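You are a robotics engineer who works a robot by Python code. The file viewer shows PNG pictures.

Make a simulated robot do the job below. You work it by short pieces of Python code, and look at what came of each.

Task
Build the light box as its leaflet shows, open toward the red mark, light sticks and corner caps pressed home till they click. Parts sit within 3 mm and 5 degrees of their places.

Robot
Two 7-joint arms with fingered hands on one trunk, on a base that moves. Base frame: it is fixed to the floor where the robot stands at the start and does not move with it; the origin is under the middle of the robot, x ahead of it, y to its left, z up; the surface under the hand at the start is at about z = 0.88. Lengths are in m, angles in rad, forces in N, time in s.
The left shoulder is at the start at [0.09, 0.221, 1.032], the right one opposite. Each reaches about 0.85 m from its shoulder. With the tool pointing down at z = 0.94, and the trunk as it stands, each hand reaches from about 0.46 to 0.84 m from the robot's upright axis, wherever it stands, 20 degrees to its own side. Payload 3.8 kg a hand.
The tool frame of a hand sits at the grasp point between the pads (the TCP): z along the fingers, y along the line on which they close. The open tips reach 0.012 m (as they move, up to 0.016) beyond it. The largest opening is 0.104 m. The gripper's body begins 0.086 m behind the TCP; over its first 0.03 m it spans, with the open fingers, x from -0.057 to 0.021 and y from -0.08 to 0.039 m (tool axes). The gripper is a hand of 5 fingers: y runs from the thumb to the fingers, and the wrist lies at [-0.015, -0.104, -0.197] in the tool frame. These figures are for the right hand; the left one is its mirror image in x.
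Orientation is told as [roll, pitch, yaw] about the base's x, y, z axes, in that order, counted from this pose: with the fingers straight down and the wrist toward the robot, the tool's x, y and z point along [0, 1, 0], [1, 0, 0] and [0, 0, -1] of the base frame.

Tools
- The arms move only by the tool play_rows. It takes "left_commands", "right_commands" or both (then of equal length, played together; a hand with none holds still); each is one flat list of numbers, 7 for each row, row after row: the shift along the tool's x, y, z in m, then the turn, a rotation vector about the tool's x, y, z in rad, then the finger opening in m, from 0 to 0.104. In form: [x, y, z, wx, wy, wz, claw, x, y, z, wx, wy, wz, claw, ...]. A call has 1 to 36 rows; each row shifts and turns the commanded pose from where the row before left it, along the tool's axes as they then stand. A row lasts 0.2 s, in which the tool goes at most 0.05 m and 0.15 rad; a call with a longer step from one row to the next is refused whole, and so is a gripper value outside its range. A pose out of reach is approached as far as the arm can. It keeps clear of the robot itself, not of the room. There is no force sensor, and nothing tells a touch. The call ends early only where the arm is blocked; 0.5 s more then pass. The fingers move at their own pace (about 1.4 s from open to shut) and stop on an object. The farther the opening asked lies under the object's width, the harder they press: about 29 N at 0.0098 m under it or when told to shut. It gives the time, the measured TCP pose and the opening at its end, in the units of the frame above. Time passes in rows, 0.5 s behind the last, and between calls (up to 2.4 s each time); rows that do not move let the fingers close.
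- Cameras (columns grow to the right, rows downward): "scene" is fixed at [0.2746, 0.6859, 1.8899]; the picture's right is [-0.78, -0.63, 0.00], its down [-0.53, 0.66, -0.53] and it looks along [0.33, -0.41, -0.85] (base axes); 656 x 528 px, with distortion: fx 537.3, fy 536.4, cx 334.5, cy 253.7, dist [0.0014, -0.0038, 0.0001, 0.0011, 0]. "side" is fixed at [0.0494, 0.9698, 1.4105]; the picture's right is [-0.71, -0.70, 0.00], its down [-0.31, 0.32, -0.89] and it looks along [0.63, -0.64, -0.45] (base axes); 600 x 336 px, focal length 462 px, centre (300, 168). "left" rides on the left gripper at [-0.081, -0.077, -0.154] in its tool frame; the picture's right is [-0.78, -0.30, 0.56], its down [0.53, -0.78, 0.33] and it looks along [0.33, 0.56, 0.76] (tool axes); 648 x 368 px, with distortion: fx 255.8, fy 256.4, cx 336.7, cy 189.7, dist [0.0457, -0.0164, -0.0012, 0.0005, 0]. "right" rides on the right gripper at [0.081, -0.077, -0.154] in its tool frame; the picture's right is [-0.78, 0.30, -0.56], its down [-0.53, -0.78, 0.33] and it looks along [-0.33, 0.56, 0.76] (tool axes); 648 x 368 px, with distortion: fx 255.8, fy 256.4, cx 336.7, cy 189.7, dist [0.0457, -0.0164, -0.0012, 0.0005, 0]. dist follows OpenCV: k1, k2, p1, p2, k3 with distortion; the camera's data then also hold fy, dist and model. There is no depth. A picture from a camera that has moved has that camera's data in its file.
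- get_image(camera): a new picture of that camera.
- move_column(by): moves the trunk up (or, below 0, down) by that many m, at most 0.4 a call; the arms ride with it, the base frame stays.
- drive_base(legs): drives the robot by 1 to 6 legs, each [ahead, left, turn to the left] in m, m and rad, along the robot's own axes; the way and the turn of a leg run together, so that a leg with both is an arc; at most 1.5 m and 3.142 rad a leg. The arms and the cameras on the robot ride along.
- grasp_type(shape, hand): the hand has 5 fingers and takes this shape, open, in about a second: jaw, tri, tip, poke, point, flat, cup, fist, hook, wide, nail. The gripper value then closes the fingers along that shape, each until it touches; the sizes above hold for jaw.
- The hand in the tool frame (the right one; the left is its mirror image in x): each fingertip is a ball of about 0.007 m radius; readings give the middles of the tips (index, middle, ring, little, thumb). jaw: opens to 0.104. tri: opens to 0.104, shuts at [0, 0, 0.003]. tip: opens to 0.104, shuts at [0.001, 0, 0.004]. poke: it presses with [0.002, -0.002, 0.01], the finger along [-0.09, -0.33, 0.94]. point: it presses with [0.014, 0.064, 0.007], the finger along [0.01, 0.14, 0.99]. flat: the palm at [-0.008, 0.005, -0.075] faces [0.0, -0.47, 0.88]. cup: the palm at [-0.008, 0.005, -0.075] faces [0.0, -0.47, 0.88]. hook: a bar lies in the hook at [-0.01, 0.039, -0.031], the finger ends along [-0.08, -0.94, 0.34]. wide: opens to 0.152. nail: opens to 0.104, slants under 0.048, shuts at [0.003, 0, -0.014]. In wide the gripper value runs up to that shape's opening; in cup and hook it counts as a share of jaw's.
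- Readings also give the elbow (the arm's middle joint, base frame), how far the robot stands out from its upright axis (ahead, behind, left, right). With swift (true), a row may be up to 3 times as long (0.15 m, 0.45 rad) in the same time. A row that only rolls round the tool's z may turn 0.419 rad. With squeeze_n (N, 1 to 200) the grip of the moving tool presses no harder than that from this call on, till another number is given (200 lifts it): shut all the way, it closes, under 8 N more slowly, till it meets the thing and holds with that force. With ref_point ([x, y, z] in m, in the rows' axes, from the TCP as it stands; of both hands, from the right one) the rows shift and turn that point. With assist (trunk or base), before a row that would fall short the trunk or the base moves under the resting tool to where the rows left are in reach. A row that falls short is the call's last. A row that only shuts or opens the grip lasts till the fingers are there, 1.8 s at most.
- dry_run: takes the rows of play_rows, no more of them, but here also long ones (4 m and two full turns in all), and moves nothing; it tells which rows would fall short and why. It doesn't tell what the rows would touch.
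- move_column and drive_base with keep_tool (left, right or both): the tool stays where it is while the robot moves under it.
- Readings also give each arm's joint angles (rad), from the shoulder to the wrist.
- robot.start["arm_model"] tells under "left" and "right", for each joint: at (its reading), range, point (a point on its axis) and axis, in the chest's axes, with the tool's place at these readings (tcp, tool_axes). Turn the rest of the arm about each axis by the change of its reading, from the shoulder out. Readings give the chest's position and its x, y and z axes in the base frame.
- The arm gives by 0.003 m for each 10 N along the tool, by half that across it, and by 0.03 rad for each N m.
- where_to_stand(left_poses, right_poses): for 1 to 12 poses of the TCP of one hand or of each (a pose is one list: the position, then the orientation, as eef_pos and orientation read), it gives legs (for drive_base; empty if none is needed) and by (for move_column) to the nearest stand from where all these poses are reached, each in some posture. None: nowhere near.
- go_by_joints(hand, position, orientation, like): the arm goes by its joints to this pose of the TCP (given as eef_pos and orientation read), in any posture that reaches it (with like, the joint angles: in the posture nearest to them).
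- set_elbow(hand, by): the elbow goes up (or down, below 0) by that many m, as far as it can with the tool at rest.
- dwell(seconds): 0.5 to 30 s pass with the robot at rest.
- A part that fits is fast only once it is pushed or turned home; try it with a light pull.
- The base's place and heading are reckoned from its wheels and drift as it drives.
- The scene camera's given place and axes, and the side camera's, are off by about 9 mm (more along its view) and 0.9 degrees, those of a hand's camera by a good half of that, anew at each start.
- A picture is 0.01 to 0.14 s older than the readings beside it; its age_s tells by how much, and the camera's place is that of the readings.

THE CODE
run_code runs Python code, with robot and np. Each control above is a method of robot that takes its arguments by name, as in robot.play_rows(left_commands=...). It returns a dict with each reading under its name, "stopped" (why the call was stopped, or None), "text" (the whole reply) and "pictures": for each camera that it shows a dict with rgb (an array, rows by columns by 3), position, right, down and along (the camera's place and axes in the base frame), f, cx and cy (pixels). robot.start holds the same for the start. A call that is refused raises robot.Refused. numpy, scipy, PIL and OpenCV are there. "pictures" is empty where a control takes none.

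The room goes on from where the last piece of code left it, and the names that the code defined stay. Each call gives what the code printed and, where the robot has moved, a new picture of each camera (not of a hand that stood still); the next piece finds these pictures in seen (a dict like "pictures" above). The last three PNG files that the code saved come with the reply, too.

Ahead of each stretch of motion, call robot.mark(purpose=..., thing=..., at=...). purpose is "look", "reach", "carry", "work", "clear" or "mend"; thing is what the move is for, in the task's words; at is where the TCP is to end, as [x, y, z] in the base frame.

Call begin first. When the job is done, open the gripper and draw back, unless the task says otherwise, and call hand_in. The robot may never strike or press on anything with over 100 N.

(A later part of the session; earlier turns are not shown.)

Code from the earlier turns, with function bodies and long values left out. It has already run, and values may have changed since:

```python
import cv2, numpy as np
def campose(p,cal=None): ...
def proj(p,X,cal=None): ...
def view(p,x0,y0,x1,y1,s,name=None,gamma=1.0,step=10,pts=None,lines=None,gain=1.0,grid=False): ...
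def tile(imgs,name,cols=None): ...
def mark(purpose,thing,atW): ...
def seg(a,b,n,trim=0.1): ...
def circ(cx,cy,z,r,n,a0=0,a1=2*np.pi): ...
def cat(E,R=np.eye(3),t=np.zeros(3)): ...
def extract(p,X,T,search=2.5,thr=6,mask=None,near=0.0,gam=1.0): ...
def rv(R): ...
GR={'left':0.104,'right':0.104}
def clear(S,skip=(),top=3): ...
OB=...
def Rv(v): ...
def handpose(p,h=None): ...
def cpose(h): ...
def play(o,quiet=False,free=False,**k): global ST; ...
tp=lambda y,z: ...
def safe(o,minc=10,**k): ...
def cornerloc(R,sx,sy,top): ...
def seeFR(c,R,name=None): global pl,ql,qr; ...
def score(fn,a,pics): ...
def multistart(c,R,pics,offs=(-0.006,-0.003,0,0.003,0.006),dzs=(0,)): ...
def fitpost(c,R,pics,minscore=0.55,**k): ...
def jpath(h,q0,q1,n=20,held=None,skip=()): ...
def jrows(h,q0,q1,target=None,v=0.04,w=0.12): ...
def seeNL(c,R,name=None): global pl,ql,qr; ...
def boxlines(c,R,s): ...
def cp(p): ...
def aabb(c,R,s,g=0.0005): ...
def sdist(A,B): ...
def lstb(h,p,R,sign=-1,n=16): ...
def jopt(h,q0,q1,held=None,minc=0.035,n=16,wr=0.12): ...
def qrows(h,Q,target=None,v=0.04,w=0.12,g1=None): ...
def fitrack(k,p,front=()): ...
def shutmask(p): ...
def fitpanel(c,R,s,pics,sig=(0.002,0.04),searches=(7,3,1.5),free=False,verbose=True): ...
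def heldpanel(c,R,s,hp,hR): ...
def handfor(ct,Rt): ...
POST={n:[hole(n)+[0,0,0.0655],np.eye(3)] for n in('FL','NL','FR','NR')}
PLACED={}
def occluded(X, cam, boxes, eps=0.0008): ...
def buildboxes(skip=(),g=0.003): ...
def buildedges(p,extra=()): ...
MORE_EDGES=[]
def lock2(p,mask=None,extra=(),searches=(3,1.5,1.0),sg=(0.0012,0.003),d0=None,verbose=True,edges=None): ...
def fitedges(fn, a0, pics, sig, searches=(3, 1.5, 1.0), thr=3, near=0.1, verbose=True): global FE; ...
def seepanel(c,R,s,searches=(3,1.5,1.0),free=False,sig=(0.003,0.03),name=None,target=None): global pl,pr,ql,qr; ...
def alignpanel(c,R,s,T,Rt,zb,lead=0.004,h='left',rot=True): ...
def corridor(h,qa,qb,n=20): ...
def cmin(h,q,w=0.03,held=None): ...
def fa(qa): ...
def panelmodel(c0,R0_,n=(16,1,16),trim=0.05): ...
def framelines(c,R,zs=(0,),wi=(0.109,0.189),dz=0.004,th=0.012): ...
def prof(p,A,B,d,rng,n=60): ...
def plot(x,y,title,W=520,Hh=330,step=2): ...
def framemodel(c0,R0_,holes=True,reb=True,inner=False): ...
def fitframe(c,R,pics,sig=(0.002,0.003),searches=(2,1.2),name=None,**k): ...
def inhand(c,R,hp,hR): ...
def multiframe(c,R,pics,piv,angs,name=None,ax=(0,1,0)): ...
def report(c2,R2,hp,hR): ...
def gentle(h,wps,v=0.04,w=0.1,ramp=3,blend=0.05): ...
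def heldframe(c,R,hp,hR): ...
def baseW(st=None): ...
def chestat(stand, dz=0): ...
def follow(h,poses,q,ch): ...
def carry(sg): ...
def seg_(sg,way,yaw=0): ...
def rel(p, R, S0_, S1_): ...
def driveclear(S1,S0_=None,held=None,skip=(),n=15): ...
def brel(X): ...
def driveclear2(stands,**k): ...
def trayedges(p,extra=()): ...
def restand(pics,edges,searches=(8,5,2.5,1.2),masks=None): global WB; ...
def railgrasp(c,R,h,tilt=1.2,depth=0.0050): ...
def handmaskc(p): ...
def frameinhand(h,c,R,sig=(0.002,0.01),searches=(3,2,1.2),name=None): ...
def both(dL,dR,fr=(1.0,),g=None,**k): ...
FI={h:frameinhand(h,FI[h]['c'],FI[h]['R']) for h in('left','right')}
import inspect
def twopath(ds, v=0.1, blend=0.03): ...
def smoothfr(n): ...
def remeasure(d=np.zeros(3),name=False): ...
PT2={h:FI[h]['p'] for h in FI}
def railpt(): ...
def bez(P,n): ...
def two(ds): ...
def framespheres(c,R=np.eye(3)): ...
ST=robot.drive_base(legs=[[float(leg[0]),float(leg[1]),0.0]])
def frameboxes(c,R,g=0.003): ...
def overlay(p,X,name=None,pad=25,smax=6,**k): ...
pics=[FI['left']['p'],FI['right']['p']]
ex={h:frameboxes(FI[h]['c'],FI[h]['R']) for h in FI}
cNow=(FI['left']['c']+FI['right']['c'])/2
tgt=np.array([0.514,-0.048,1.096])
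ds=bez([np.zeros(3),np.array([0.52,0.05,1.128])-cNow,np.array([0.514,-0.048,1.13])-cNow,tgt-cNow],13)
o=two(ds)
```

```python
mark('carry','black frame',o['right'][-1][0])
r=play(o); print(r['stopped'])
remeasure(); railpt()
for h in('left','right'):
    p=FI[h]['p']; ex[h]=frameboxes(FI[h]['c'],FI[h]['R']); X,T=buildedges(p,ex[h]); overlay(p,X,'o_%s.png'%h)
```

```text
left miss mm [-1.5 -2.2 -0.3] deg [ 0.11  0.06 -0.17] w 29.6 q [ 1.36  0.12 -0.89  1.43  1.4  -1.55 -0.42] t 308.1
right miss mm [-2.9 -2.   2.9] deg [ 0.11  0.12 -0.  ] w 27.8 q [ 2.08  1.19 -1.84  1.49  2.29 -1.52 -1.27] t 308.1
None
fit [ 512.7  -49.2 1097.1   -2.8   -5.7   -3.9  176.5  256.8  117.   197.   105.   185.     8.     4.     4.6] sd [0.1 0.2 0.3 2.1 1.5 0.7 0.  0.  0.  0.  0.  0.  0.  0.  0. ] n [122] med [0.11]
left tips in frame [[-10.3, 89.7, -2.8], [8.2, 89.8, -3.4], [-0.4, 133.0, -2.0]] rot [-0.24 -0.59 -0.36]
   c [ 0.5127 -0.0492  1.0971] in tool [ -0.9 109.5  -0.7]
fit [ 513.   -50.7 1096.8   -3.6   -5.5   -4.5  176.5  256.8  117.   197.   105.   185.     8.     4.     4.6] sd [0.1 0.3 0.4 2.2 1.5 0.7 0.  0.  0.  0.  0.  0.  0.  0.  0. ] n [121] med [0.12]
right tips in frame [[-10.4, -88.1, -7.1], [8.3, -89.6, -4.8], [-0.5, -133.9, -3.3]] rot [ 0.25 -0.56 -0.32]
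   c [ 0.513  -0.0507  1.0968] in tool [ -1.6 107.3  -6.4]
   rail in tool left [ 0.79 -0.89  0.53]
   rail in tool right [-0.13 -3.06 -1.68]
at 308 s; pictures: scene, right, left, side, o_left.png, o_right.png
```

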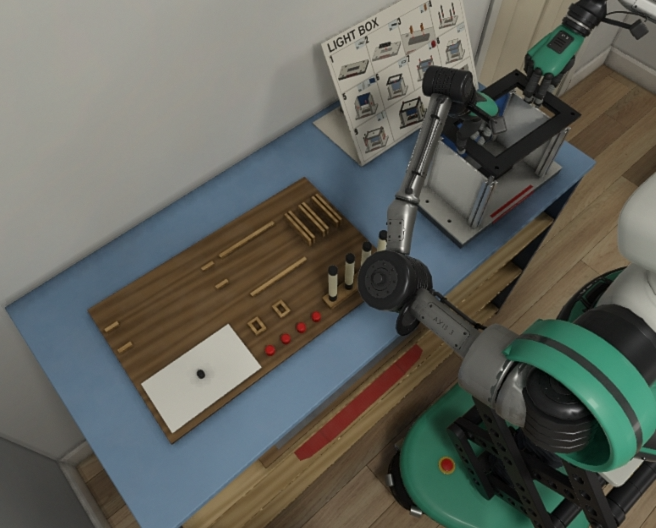

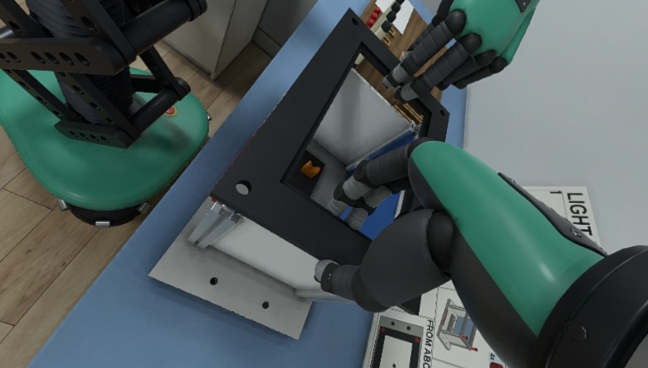

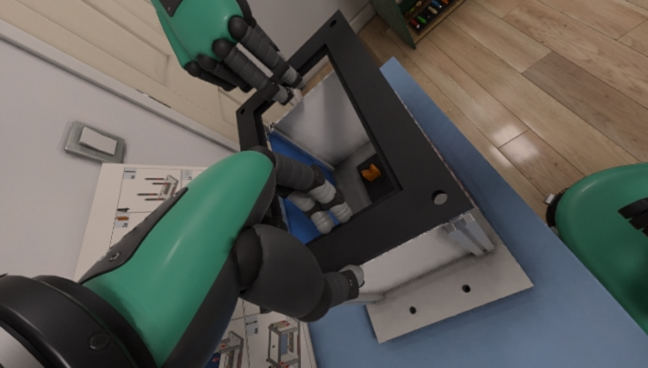

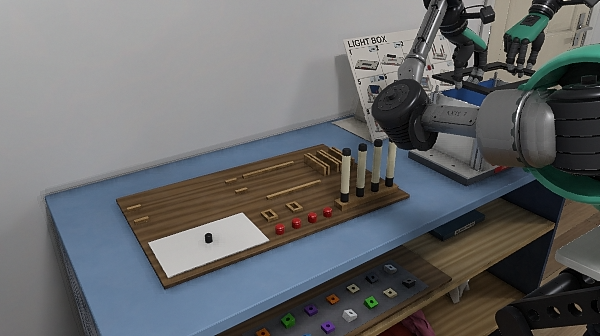

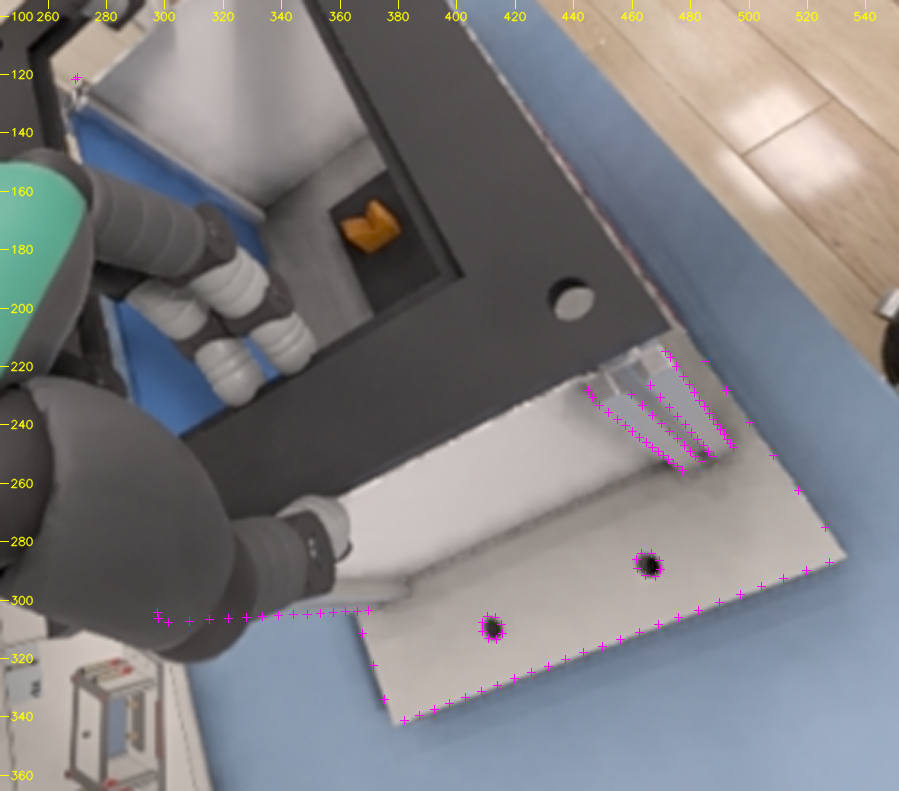

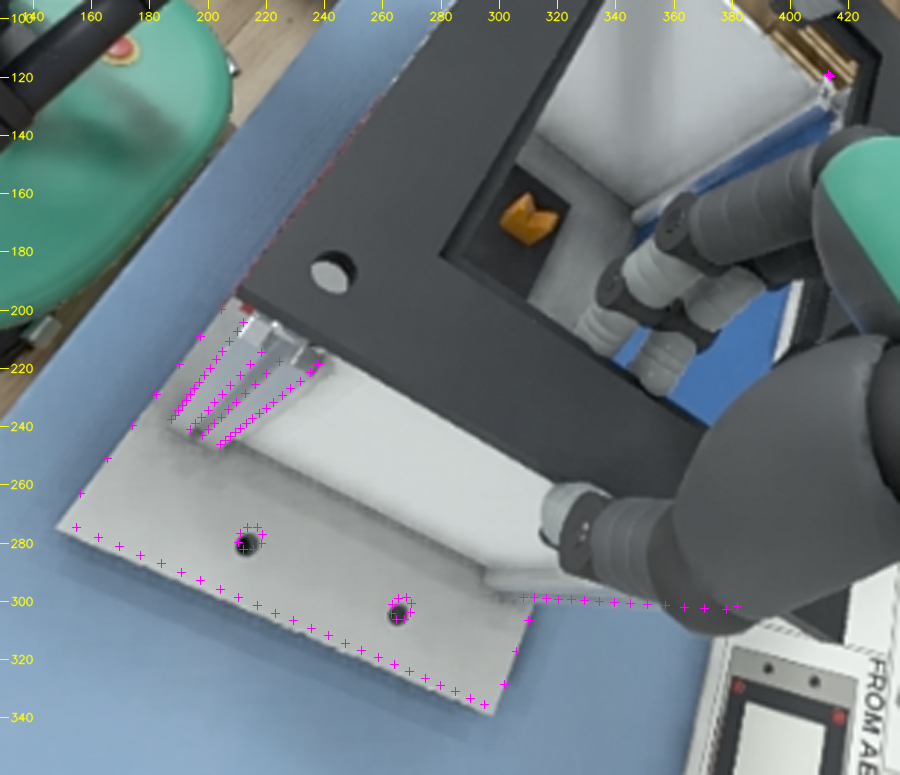

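```python
def pinpos(n):
    c,R=POST[n]; return c+R@[0,0,0.095]
def framevspins(name=False,search=(4,2.5,1.5,1.0)):
    out={}
    for h in('left','right'):
        f=FI[h]; p=f['p']; ex_=frameboxes(f['c'],f['R'])
        q=lock2(p,p['mask'],ex_,searches=search,sg=(0.002,0.004)); q['mask']=p['mask']
        hp,hR=handpose(q); c0=hp+hR@(f['hR'].T@(f['c']-f['hp'])); R0=hR@f['hR'].T@f['R']
        out[h]=(c0,R0,q)
        print(h,'c',np.round(c0*1000,1),'rot',np.round(np.degrees(rv(R0)),2))
        for n,(sx,sy) in dict(NL=(-1,1),FL=(1,1),NR=(-1,-1),FR=(1,-1)).items():
            hpos=c0+R0@[sx*0.0751,sy*0.1151,-0.008]; print('   ',n,'hole-pin',np.round((hpos-pinpos(n))[:2]*1000,1),'bottom z',round(hpos[2]*1000,1))
        if name: X,T=buildedges(q,ex_); overlay(q,X,'o_%s.png'%h)
    return out
print({n:np.round(pinpos(n)*1000,1).tolist() for n in POST})
FP=framevspins(True)
```

```text
{'FL': [589.1, 67.1, 1066.1], 'NL': [438.9, 67.1, 1066.1], 'FR': [589.1, -163.1, 1066.1], 'NR': [438.9, -163.1, 1066.1]}
left lock n 89 / 119 med 0.08 d [-0.7 -0.6  0.6  0.3 -1.8  1.6]
left c [ 512.6  -49.6 1097.8] rot [-0.22 -0.69 -0.26]
    NL hole-pin [-0.7 -1.3] bottom z 1088.5
    FL hole-pin [-0.8 -2. ] bottom z 1090.3
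    NR hole-pin [-1.8 -1.2] bottom z 1089.4
    FR hole-pin [-1.9 -1.9] bottom z 1091.2
right lock n 96 / 117 med 0.11 d [-0.8  1.8 -0.4  2.4 -1.9  1. ]
right c [ 512.4  -48.5 1097. ] rot [ 0.38 -0.67 -0.27]
    NL hole-pin [-1.  -0.1] bottom z 1088.9
    FL hole-pin [-1.  -0.8] bottom z 1090.7
    NR hole-pin [-2. -0.] bottom z 1087.4
    FR hole-pin [-2.1 -0.7] bottom z 1089.1
at 308 s; pictures: o_left.png, o_right.png
```

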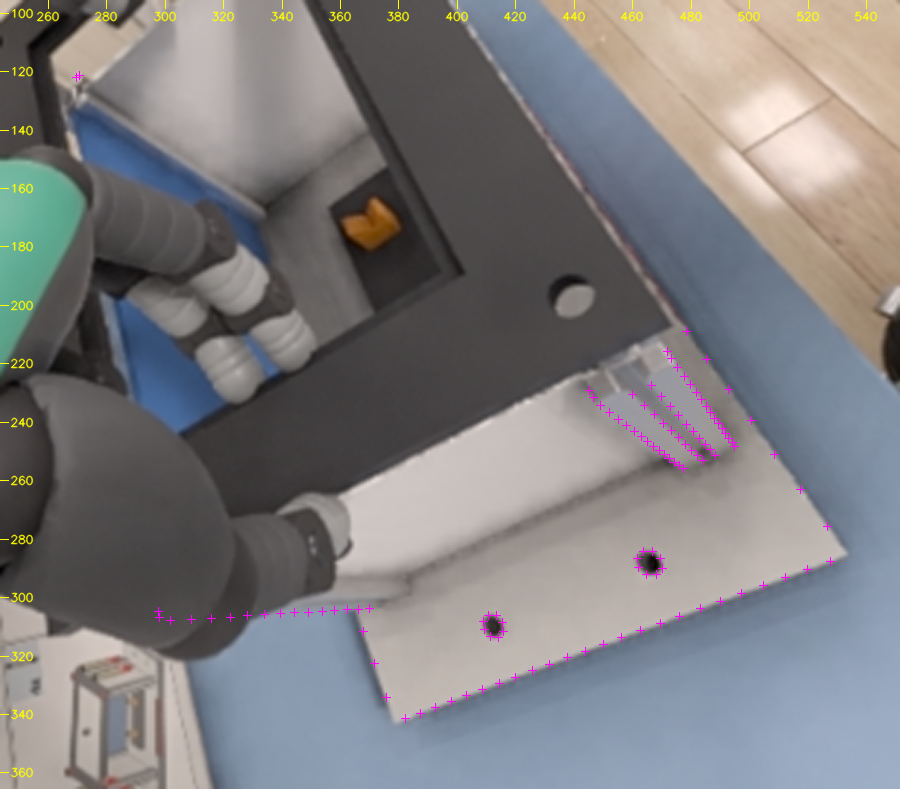

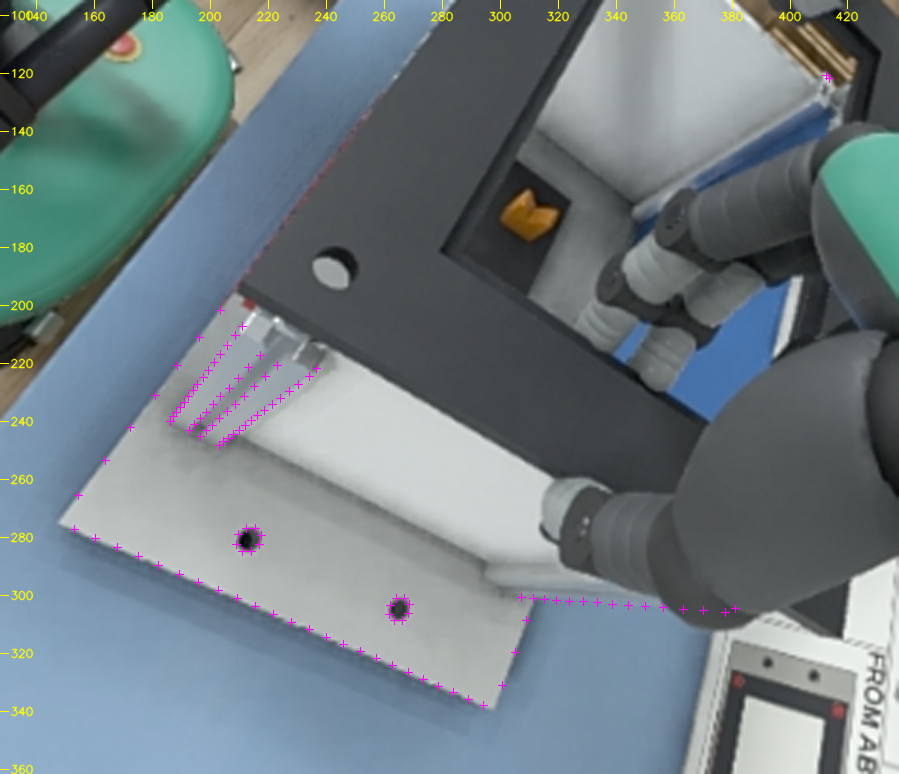

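```python
def twomove(dL,dR,dr=(0,0,0),fr=(0.35,0.8,1.0)):
    o={}
    for h,d in(('left',dL),('right',dR)):
        p,R=cpose(h); o[h]=[(p+np.array(d)*f,Rv(np.radians(dr)*f)@R,GR[h]) for f in fr]
    return play(o)
mark('carry','black frame',cpose('right')[0]+[0,0,-0.0335])
r=twomove((0.0008,0.001,-0.012),(0.002,0.001,-0.0118),dr=(0,0.4,0.15))
remeasure(); FP=framevspins(True)
```

```text
left miss mm [-2.  -1.8 -0. ] deg [ 0.06 -0.28 -0.26] w 29.6 q [ 1.34  0.13 -0.9   1.44  1.39 -1.53 -0.42] t 309.1
right miss mm [-1.  -1.9  0.5] deg [-0.06  0.23  0.06] w 27.7 q [ 2.05  1.18 -1.84  1.48  2.29 -1.5  -1.28] t 309.1
fit [ 514.9  -48.4 1085.     0.8    3.9    8.5  176.5  256.8  117.   197.   105.   185.     8.     4.     4.6] sd [0.1 0.2 0.3 2.1 1.5 0.7 0.  0.  0.  0.  0.  0.  0.  0.  0. ] n [122] med [0.1]
left tips in frame [[-10.4, 90.0, -2.6], [8.1, 89.9, -3.2], [-0.2, 133.1, -1.9]] rot [-0.19 -0.39  0.2 ]
   c [ 0.5149 -0.0484  1.085 ] in tool [  0.  109.7  -0.4]
fit [ 513.9  -48.3 1084.6    4.8   -4.3    8.   176.5  256.8  117.   197.   105.   185.     8.     4.     4.6] sd [0.1 0.2 0.3 2.2 1.5 0.7 0.  0.  0.  0.  0.  0.  0.  0.  0. ] n [121] med [0.12]
right tips in frame [[-10.4, -88.3, -7.0], [9.0, -88.1, -5.7], [-0.8, -134.1, -2.9]] rot [ 0.52 -0.37  0.24]
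   c [ 0.5139 -0.0483  1.0846] in tool [ -0.8 107.5  -6.7]
left lock n 103 / 131 med 0.10 d [-0.8 -0.7 -0.2  0.8 -0.8  0.1]
left c [ 514.2  -49.  1084.8] rot [-0.15 -0.44  0.21]
    NL hole-pin [-0.1 -1.3] bottom z 1075.9
    FL hole-pin [-0.1 -0.7] bottom z 1077.0
    NR hole-pin [ 0.8 -1.2] bottom z 1076.5
    FR hole-pin [ 0.7 -0.7] bottom z 1077.6
right lock n 90 / 113 med 0.12 d [ 0.6  0.4 -0.2  1.  -0.5  0.8]
right c [ 514.4  -47.7 1084.7] rot [ 0.58 -0.39  0.28]
    NL hole-pin [-0.1  0. ] bottom z 1077.3
    FL hole-pin [-0.2  0.7] bottom z 1078.4
    NR hole-pin [1.  0.1] bottom z 1075.0
    FR hole-pin [1.  0.8] bottom z 1076.0
at 309 s; pictures: scene, right, left, side, o_left.png, o_right.png
```

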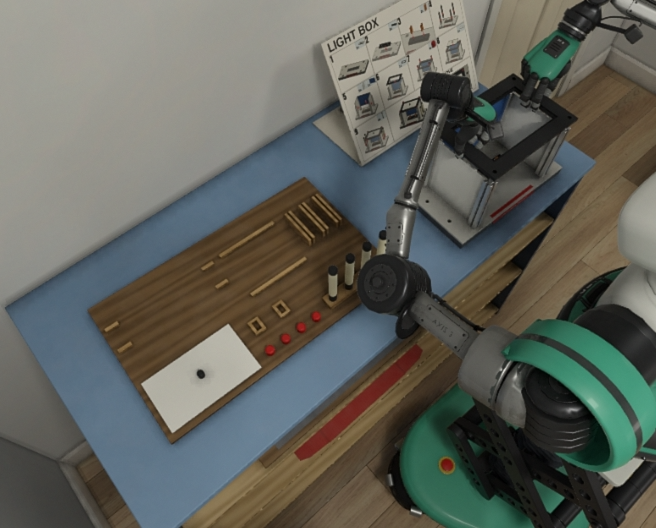

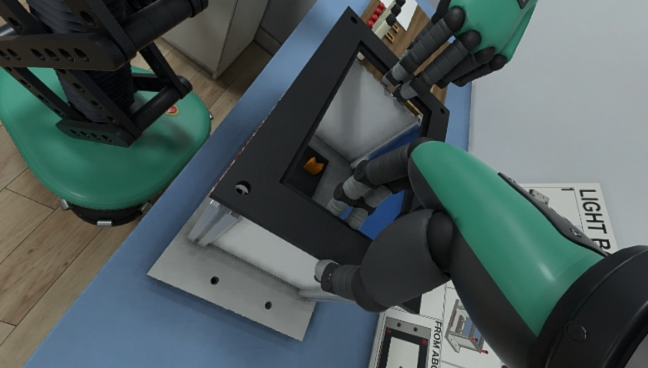

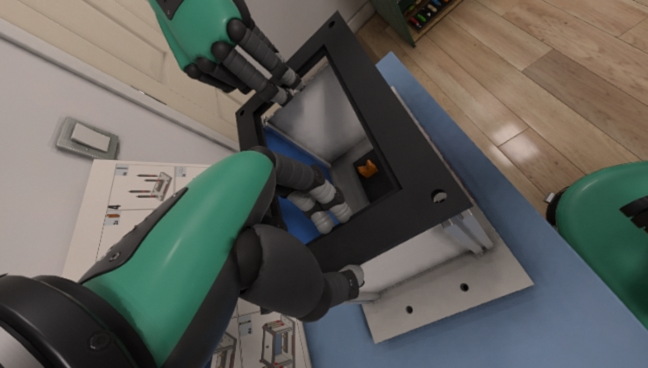

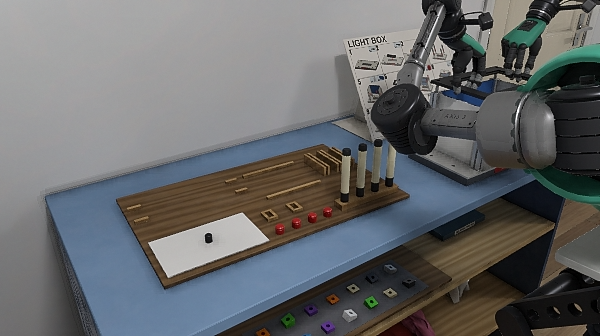

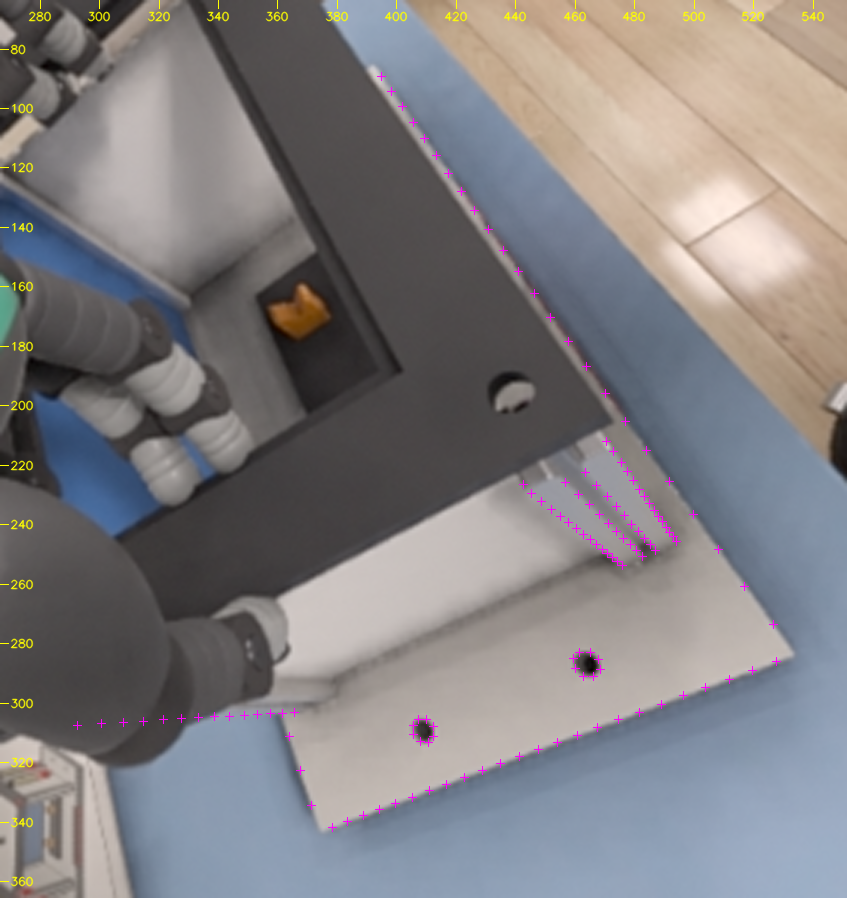

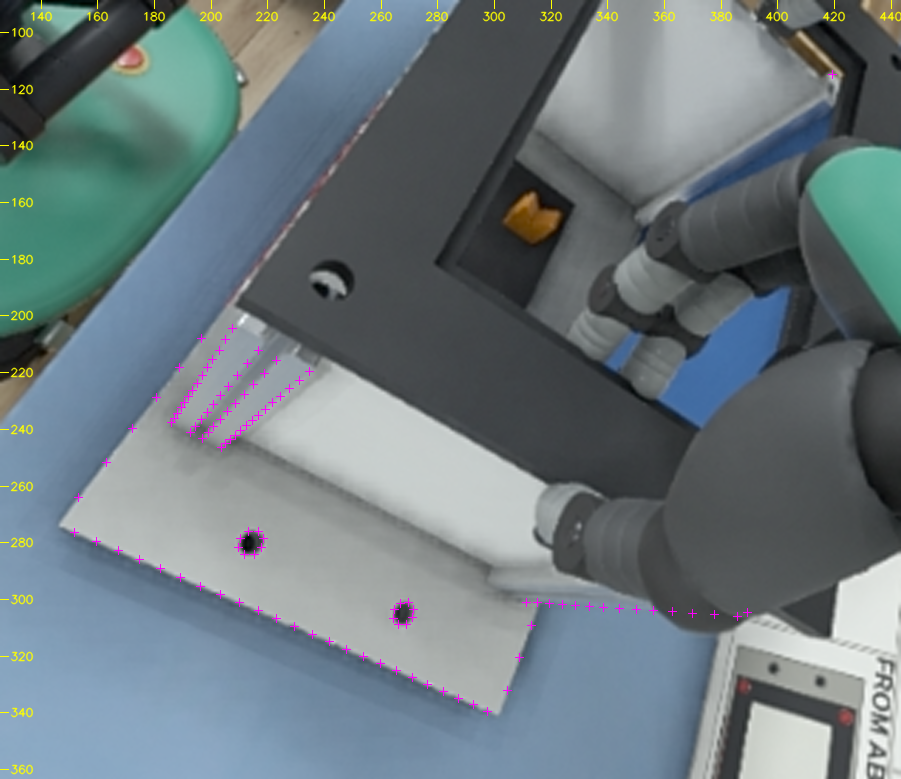

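```python
r=twomove((0.0001,0.0003,-0.011),(-0.0007,0.0003,-0.0105),fr=(0.15,0.45,0.75,1.0))
remeasure(); railpt(); FP=framevspins(False)
tile([view(FI['left']['p'],400,160,500,260,5,gamma=0.7,gain=1.3),view(FI['right']['p'],190,150,290,250,5,gamma=0.7,gain=1.3)],'h.png')
```

```text
left miss mm [-1.3 -0.2 -1.6] deg [ 0.11 -0.11 -0.15] w 29.6 q [ 1.32  0.14 -0.9   1.45  1.38 -1.52 -0.43] t 310.7
right miss mm [ 1.4 -2.2  1.2] deg [-0.06  0.23  0.06] w 27.7 q [ 2.03  1.19 -1.84  1.49  2.28 -1.48 -1.3 ] t 310.7
fit [ 516.   -49.1 1072.9   -5.1   -9.1   -2.1  176.5  256.8  117.   197.   105.   185.     8.     4.     4.6] sd [0.1 0.2 0.3 2.1 1.7 0.7 0.  0.  0.  0.  0.  0.  0.  0.  0. ] n [123] med [0.12]
left tips in frame [[-9.1, 88.9, -3.1], [8.0, 89.4, -3.6], [-0.5, 133.4, -1.7]] rot [-0.37 -0.66  0.11]
   c [ 0.516  -0.0491  1.0729] in tool [ -0.  109.9  -0.9]
fit [ 515.6  -49.1 1072.7   -3.7   -4.9   -1.5  176.5  256.8  117.   197.   105.   185.     8.     4.     4.6] sd [0.1 0.2 0.3 2.2 1.6 0.7 0.  0.  0.  0.  0.  0.  0.  0.  0. ] n [121] med [0.13]
right tips in frame [[-10.4, -88.3, -6.8], [9.1, -88.2, -5.6], [-0.7, -134.2, -3.0]] rot [ 0.23 -0.65  0.1 ]
   c [ 0.5156 -0.0491  1.0727] in tool [ -0.9 107.6  -6.3]
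   rail in tool left [ 0.94 -0.53  0.74]
   rail in tool right [-0.14 -2.76 -1.41]
left lock n 99 / 126 med 0.09 d [-1.6  0.   0.8  0.1  0.8  1.6]
left c [ 514.6  -48.9 1073.6] rot [-0.37 -0.61  0.2 ]
    NL hole-pin [ 0.3 -1.3] bottom z 1064.1
    FL hole-pin [ 0.3 -0.7] bottom z 1065.7
    NR hole-pin [ 1.1 -1.2] bottom z 1065.6
    FR hole-pin [ 1.1 -0.6] bottom z 1067.2
right lock n 87 / 106 med 0.11 d [-1.7  4.4  0.6 -8.6 -3.4  1. ]
right c [ 514.3  -45.9 1072. ] rot [-0.26 -0.84  0.16]
    NL hole-pin [0.1 1.8] bottom z 1062.4
    FL hole-pin [0.  2.3] bottom z 1064.6
    NR hole-pin [0.7 1.9] bottom z 1063.4
    FR hole-pin [0.7 2.3] bottom z 1065.6
at 311 s; pictures: scene, right, left, side, h.png
```

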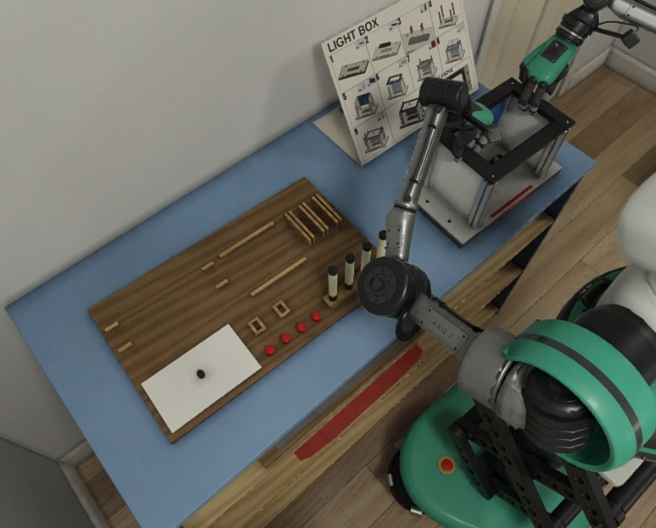

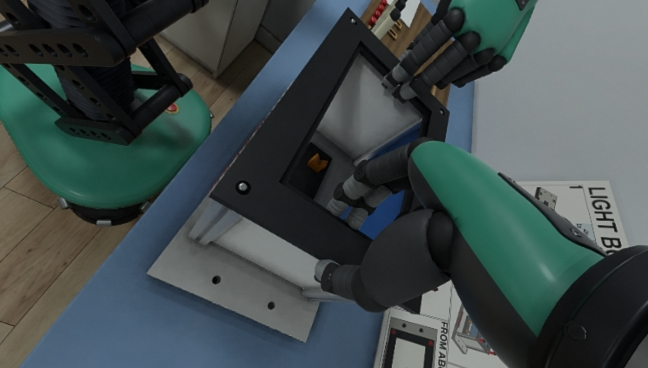

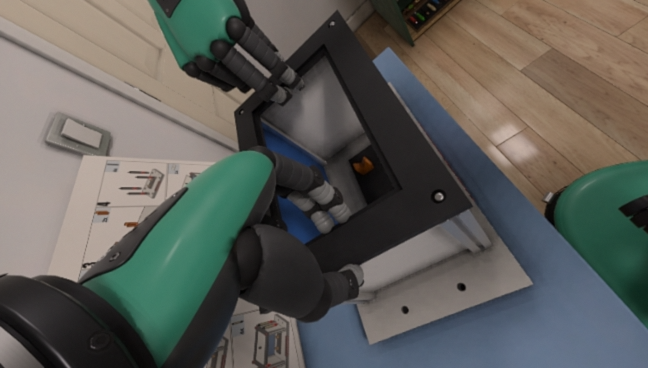

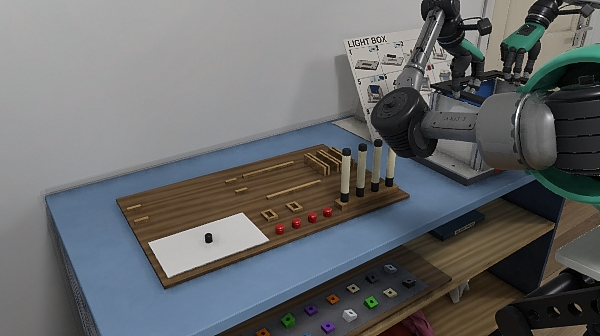

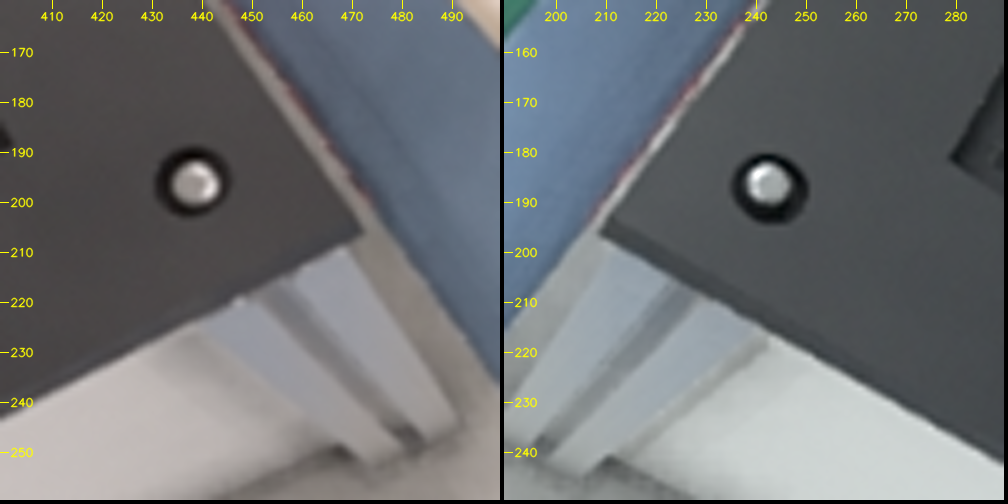

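```python
r=twomove((-0.0002,0.0002,-0.0095),(-0.0004,0.0002,-0.0098),fr=(0.15,0.45,0.75,1.0))
remeasure(); railpt(); FP=framevspins(False)
tile([view(FI['left']['p'],400,160,500,260,5,gamma=0.7,gain=1.3),view(FI['right']['p'],190,150,290,250,5,gamma=0.7,gain=1.3)],'h.png')
```

```text
left miss mm [-0.5 -1.4 -0.7] deg [ 0.11 -0.11 -0.15] w 29.6 q [ 1.3   0.14 -0.91  1.45  1.37 -1.51 -0.44] t 312.0
right miss mm [ 1.4 -1.4  1. ] deg [-0.    0.12  0.06] w 27.5 q [ 2.01  1.19 -1.85  1.5   2.28 -1.47 -1.3 ] t 312.0
fit [ 514.4  -47.8 1063.4    1.9    2.1    0.6  176.5  256.8  117.   197.   105.   185.     8.     4.     4.6] sd [0.1 0.2 0.3 2.2 2.1 0.7 0.  0.  0.  0.  0.  0.  0.  0.  0. ] n [110] med [0.14]
left tips in frame [[-9.2, 89.0, -3.1], [7.9, 89.5, -3.5], [-0.5, 133.4, -1.7]] rot [-0.22 -0.41  0.18]
   c [ 0.5144 -0.0478  1.0634] in tool [  0.1 110.   -0.7]
fit [ 516.1  -48.  1063.6    2.3    3.1   -0.3  176.5  256.8  117.   197.   105.   185.     8.     4.     4.6] sd [0.1 0.2 0.3 2.2 1.8 0.7 0.  0.  0.  0.  0.  0.  0.  0.  0. ] n [114] med [0.12]
right tips in frame [[-10.9, -89.3, -6.6], [8.9, -88.1, -5.4], [-0.9, -134.1, -2.7]] rot [ 0.36 -0.58  0.22]
   c [ 0.5161 -0.048   1.0636] in tool [ -1.1 107.6  -6.3]
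   rail in tool left [ 1.02 -0.43  0.79]
   rail in tool right [-0.35 -2.77 -1.17]
left lock n 87 / 112 med 0.06 d [-0.2 -1.   0.4 -0.6 -3.1  0.3]
left c [ 514.8  -48.9 1064.2] rot [-0.26 -0.59  0.19]
    NL hole-pin [ 0.5 -1.3] bottom z 1054.9
    FL hole-pin [ 0.4 -0.7] bottom z 1056.5
    NR hole-pin [ 1.3 -1.2] bottom z 1056.0
    FR hole-pin [ 1.2 -0.7] bottom z 1057.5
right lock n 97 / 119 med 0.09 d [-2.1  0.4  0.1  2.1 -1.7 -0.4]
right c [ 514.3  -47.3 1064.2] rot [ 0.48 -0.68  0.2 ]
    NL hole-pin [0.  0.4] bottom z 1056.2
    FL hole-pin [-0.  1.] bottom z 1058.0
    NR hole-pin [0.8 0.5] bottom z 1054.3
    FR hole-pin [0.8 1. ] bottom z 1056.1
at 312 s; pictures: scene, right, left, side, h.png
```

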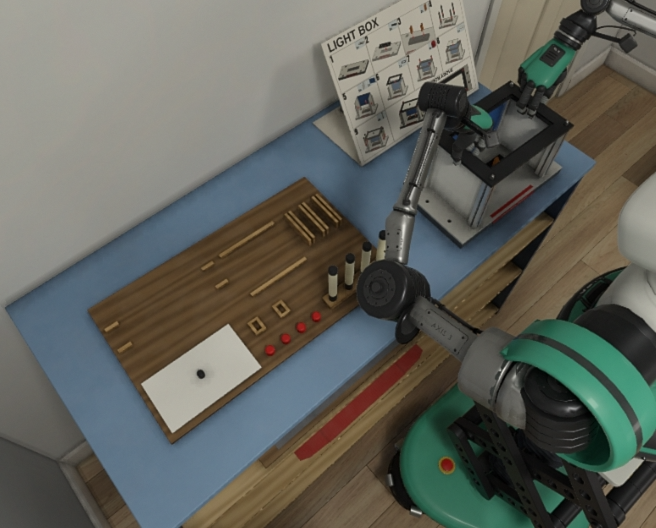

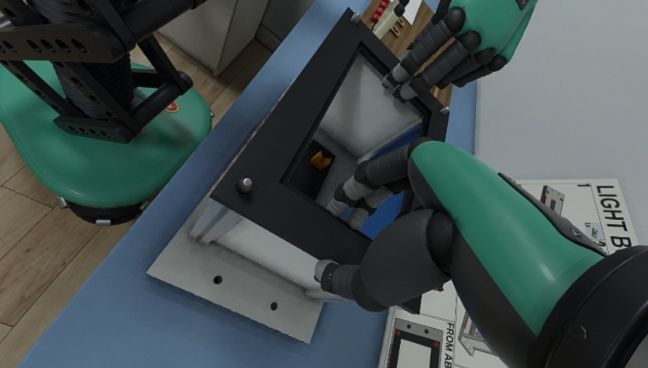

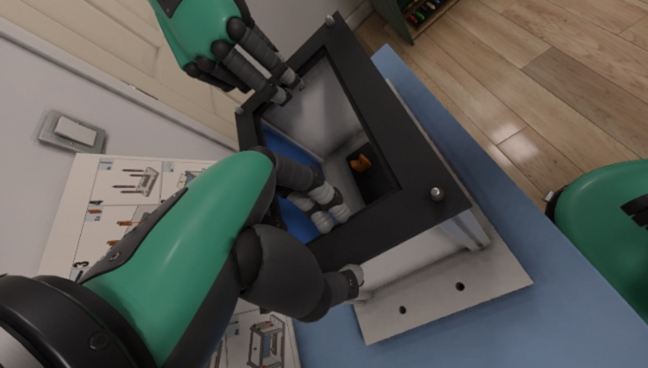

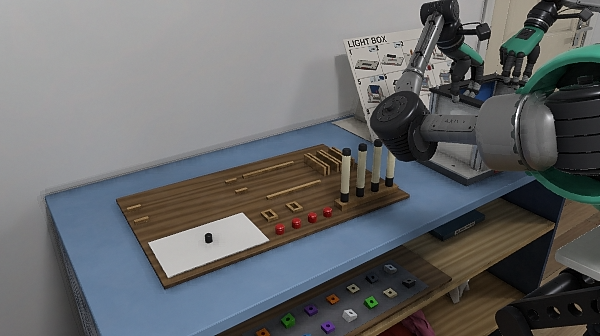

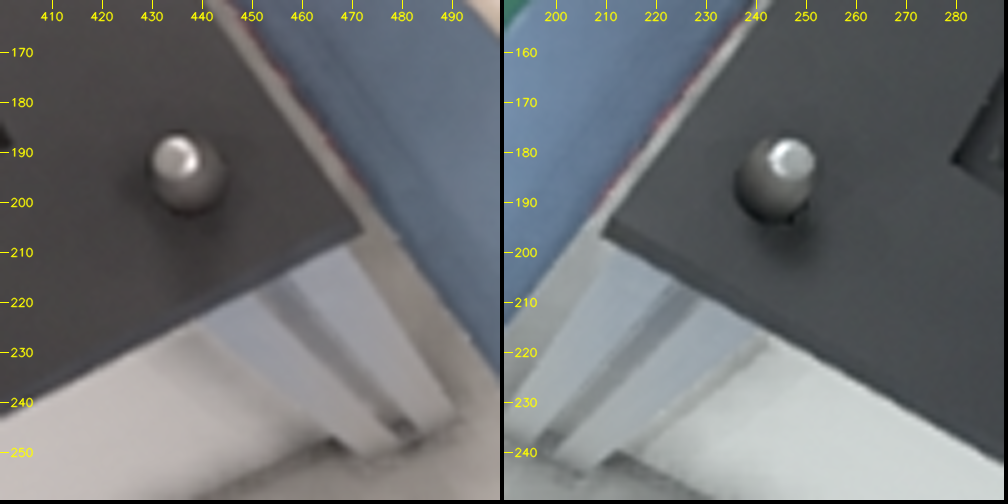

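```python
mark('clear','black frame',cpose('right')[0]+[0,0,0.05])
o={h:[(cpose(h)[0]+[0,0,-0.0006],cpose(h)[1],0.05)]*2 for h in('left','right')}
r=play(o); print(ST['left_grip_width'],ST['right_grip_width'],GR)
remeasure(); FP=framevspins(False)
```

```text
left miss mm [-2.3 -0.7 -1.7] deg [ 0.11 -0.11 -0.03] w 50.3 q [ 1.3   0.15 -0.91  1.46  1.37 -1.51 -0.44] t 314.0
right miss mm [-0.3 -2.8  0.7] deg [-0.    0.12  0.06] w 50.2 q [ 2.01  1.19 -1.85  1.5   2.28 -1.46 -1.3 ] t 314.0
0.0503 0.0502 {'left': 0.05, 'right': 0.05}
fit [ 513.7  -47.8 1063.6   -3.7    6.1   -0.6  176.5  256.8  117.   197.   105.   185.     8.     4.     4.6] sd [0.1 0.2 0.3 2.1 2.  0.7 0.  0.  0.  0.  0.  0.  0.  0.  0. ] n [118] med [0.1]
left tips in frame [[-9.9, 78.4, -4.0], [8.0, 78.4, -3.9], [-1.6, 144.9, -1.9]] rot [-0.52 -0.09  0.16]
   c [ 0.5137 -0.0478  1.0636] in tool [  0.5 110.4  -0.9]
fit [ 514.6  -48.  1062.1   -1.6    2.7    0.6  176.5  256.8  117.   197.   105.   185.     8.     4.     4.6] sd [0.1 0.2 0.3 2.2 1.9 0.7 0.  0.  0.  0.  0.  0.  0.  0.  0. ] n [121] med [0.14]
right tips in frame [[-9.6, -76.4, -7.2], [8.1, -75.8, -7.7], [0.4, -140.6, -1.8]] rot [ 0.32 -0.39  0.32]
   c [ 0.5146 -0.048   1.0621] in tool [ -1.2 107.6  -5.7]
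left lock n 79 / 104 med 0.09 d [ 0.2 -0.8 -0.5  0.5 -2.   1.2]
left c [ 514.4  -48.4 1063.2] rot [-0.49 -0.2   0.23]
    NL hole-pin [-0.  -0.8] bottom z 1054.0
    FL hole-pin [-0.1 -0.2] bottom z 1054.5
    NR hole-pin [ 0.9 -0.8] bottom z 1056.0
    FR hole-pin [ 0.9 -0.1] bottom z 1056.5
right lock n 84 / 103 med 0.07 d [-0.3  0.4  0.8  3.4  1.  -0.7]
right c [ 514.3  -47.1 1063.5] rot [ 0.52 -0.33  0.28]
    NL hole-pin [-0.2  0.5] bottom z 1056.1
    FL hole-pin [-0.3  1.3] bottom z 1056.9
    NR hole-pin [0.9 0.6] bottom z 1054.0
    FR hole-pin [0.9 1.4] bottom z 1054.8
at 314 s; pictures: scene, right, left, side
```

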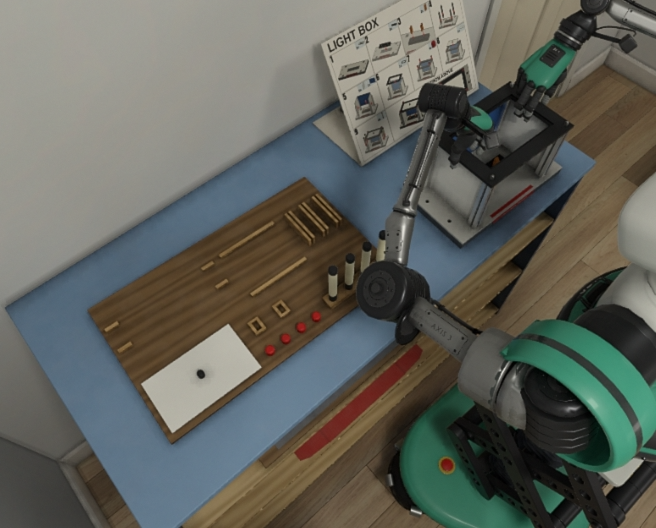

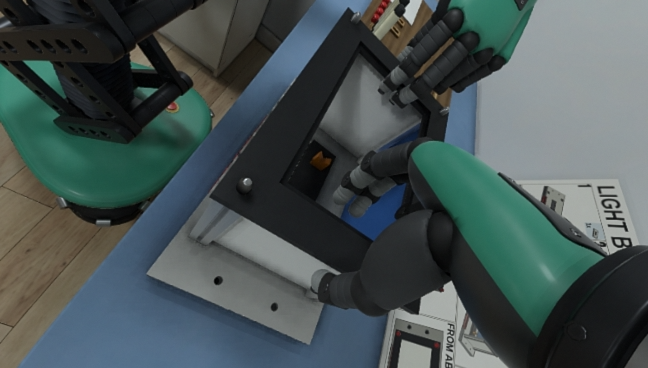

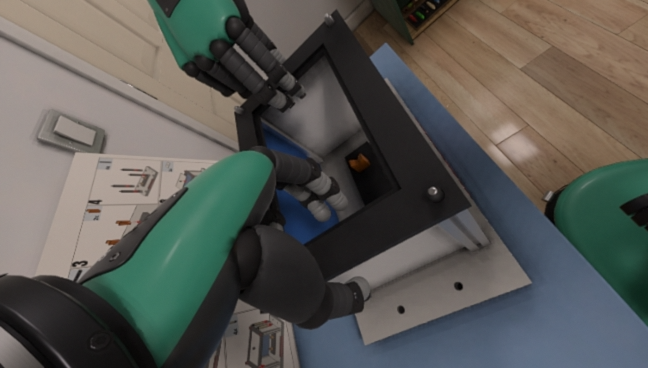

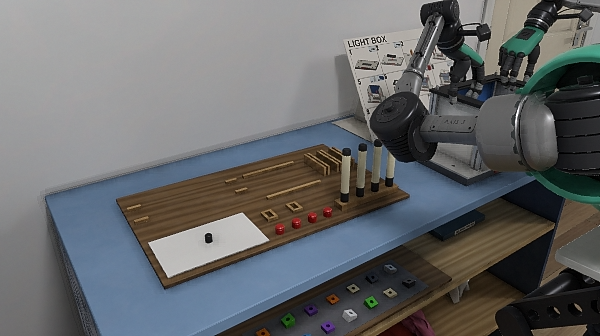

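```python
cFr=np.array([0.514,-0.048,1.0637])
for i,b in enumerate(frameboxes(cFr,np.eye(3),0)):
    PLACED['fr%d'%i]=b; c_,R_,s_=b; OB['fr%d'%i]=(c_[0]-s_[0]/2,c_[0]+s_[0]/2,c_[1]-s_[1]/2,c_[1]+s_[1]/2,c_[2]-s_[2]/2,c_[2]+s_[2]/2)
print({k:np.round(OB[k],3).tolist() for k in('caps','st1','st4','pFL','dif','knob')})
CAP={i:np.array([0.4865,y,0.9027]) for i,y in enumerate((0.4730,0.5109,0.5491,0.5871))}
def cropat(p,X,r=0.02,s=8,**k):
    uv=proj(p,np.array([X]))[0]; d=np.linalg.norm(campose(p)[1]-X); w=r/d*256*1.3
    return view(p,uv[0]-w,uv[1]-w,uv[0]+w,uv[1]+w,min(s,450/(2*w)),**k)
cands=[(n,globals()[n]) for n in('PIC4','PIC6','PT_L','PT_R')]+[('PT2'+h,PT2[h]) for h in PT2]
ims=[]
for n,p in cands:
    if isinstance(p,dict) and 'cam' in p:
        uv=proj(p,np.array([CAP[i] for i in CAP])); print(n,p['cam'],np.round(uv).tolist(),np.round(campose(p)[1],3))
    else: print(n,type(p))
```

```text
{'caps': [0.476, 0.497, 0.463, 0.597, 0.888, 0.904], 'st1': [0.487, 0.506, 0.41, 0.43, 0.89, 1.024], 'st4': [0.487, 0.506, 0.286, 0.306, 0.89, 1.024], 'pFL': [0.578, 0.6, 0.056, 0.078, 0.9, 1.075], 'dif': [0.471, 0.588, 0.619, 0.816, 0.888, 0.893], 'knob': [0.52, 0.54, 0.707, 0.727, 0.888, 0.912]}
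PIC4 left [[358.0, 371.0], [312.0, 389.0], [264.0, 408.0], [216.0, 428.0]] [0.484 0.442 1.142]
PIC6 left [[684.0, 286.0], [729.0, 334.0], [786.0, 393.0], [867.0, 470.0]] [0.589 0.445 1.247]
PT_L left [[455.0, 135.0], [469.0, 153.0], [486.0, 172.0], [504.0, 194.0]] [0.537 0.701 1.281]
PT_R right [[187.0, 179.0], [204.0, 159.0], [219.0, 141.0], [232.0, 125.0]] [0.534 0.325 1.276]
PT2left left [[460.0, 28.0], [479.0, 45.0], [503.0, 64.0], [530.0, 87.0]] [0.584 0.734 1.15 ]
PT2right right [[113.0, 112.0], [148.0, 85.0], [176.0, 62.0], [201.0, 43.0]] [0.585 0.371 1.145]
at 314 s; pictures: none, as the robot has not moved
```

```python
ims=[view(PT2['right'],85,25,225,145,7,gamma=0.8),view(PT2['left'],440,10,560,115,7,gamma=0.8)]
tile(ims,'caps.png')
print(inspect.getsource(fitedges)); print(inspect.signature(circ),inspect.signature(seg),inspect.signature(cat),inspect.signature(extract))
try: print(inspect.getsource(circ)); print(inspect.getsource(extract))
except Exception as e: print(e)
```

```text
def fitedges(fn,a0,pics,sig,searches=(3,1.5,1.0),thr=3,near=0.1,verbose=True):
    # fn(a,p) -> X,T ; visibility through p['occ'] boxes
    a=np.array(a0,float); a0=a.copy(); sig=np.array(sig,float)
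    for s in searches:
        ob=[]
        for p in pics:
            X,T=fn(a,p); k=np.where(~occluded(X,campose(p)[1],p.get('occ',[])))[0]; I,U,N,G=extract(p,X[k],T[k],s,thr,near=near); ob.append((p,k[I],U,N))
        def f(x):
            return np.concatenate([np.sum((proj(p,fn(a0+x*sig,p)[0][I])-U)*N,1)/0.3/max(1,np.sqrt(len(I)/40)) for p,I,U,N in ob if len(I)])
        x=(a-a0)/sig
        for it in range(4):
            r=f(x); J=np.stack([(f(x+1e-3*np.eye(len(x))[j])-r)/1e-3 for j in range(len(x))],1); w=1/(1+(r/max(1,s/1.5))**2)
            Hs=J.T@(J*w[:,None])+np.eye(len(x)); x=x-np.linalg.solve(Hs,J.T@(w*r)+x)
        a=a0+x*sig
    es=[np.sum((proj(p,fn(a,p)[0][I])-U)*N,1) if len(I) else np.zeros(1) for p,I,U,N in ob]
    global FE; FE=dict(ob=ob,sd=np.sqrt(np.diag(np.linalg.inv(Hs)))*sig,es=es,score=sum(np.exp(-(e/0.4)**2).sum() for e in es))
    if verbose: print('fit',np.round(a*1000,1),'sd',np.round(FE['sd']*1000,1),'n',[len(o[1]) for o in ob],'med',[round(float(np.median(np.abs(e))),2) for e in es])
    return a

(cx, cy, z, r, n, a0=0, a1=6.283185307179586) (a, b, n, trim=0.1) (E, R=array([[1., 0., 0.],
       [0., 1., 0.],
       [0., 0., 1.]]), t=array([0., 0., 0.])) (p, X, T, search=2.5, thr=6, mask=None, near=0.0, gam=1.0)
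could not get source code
at 314 s; pictures: caps.png
```

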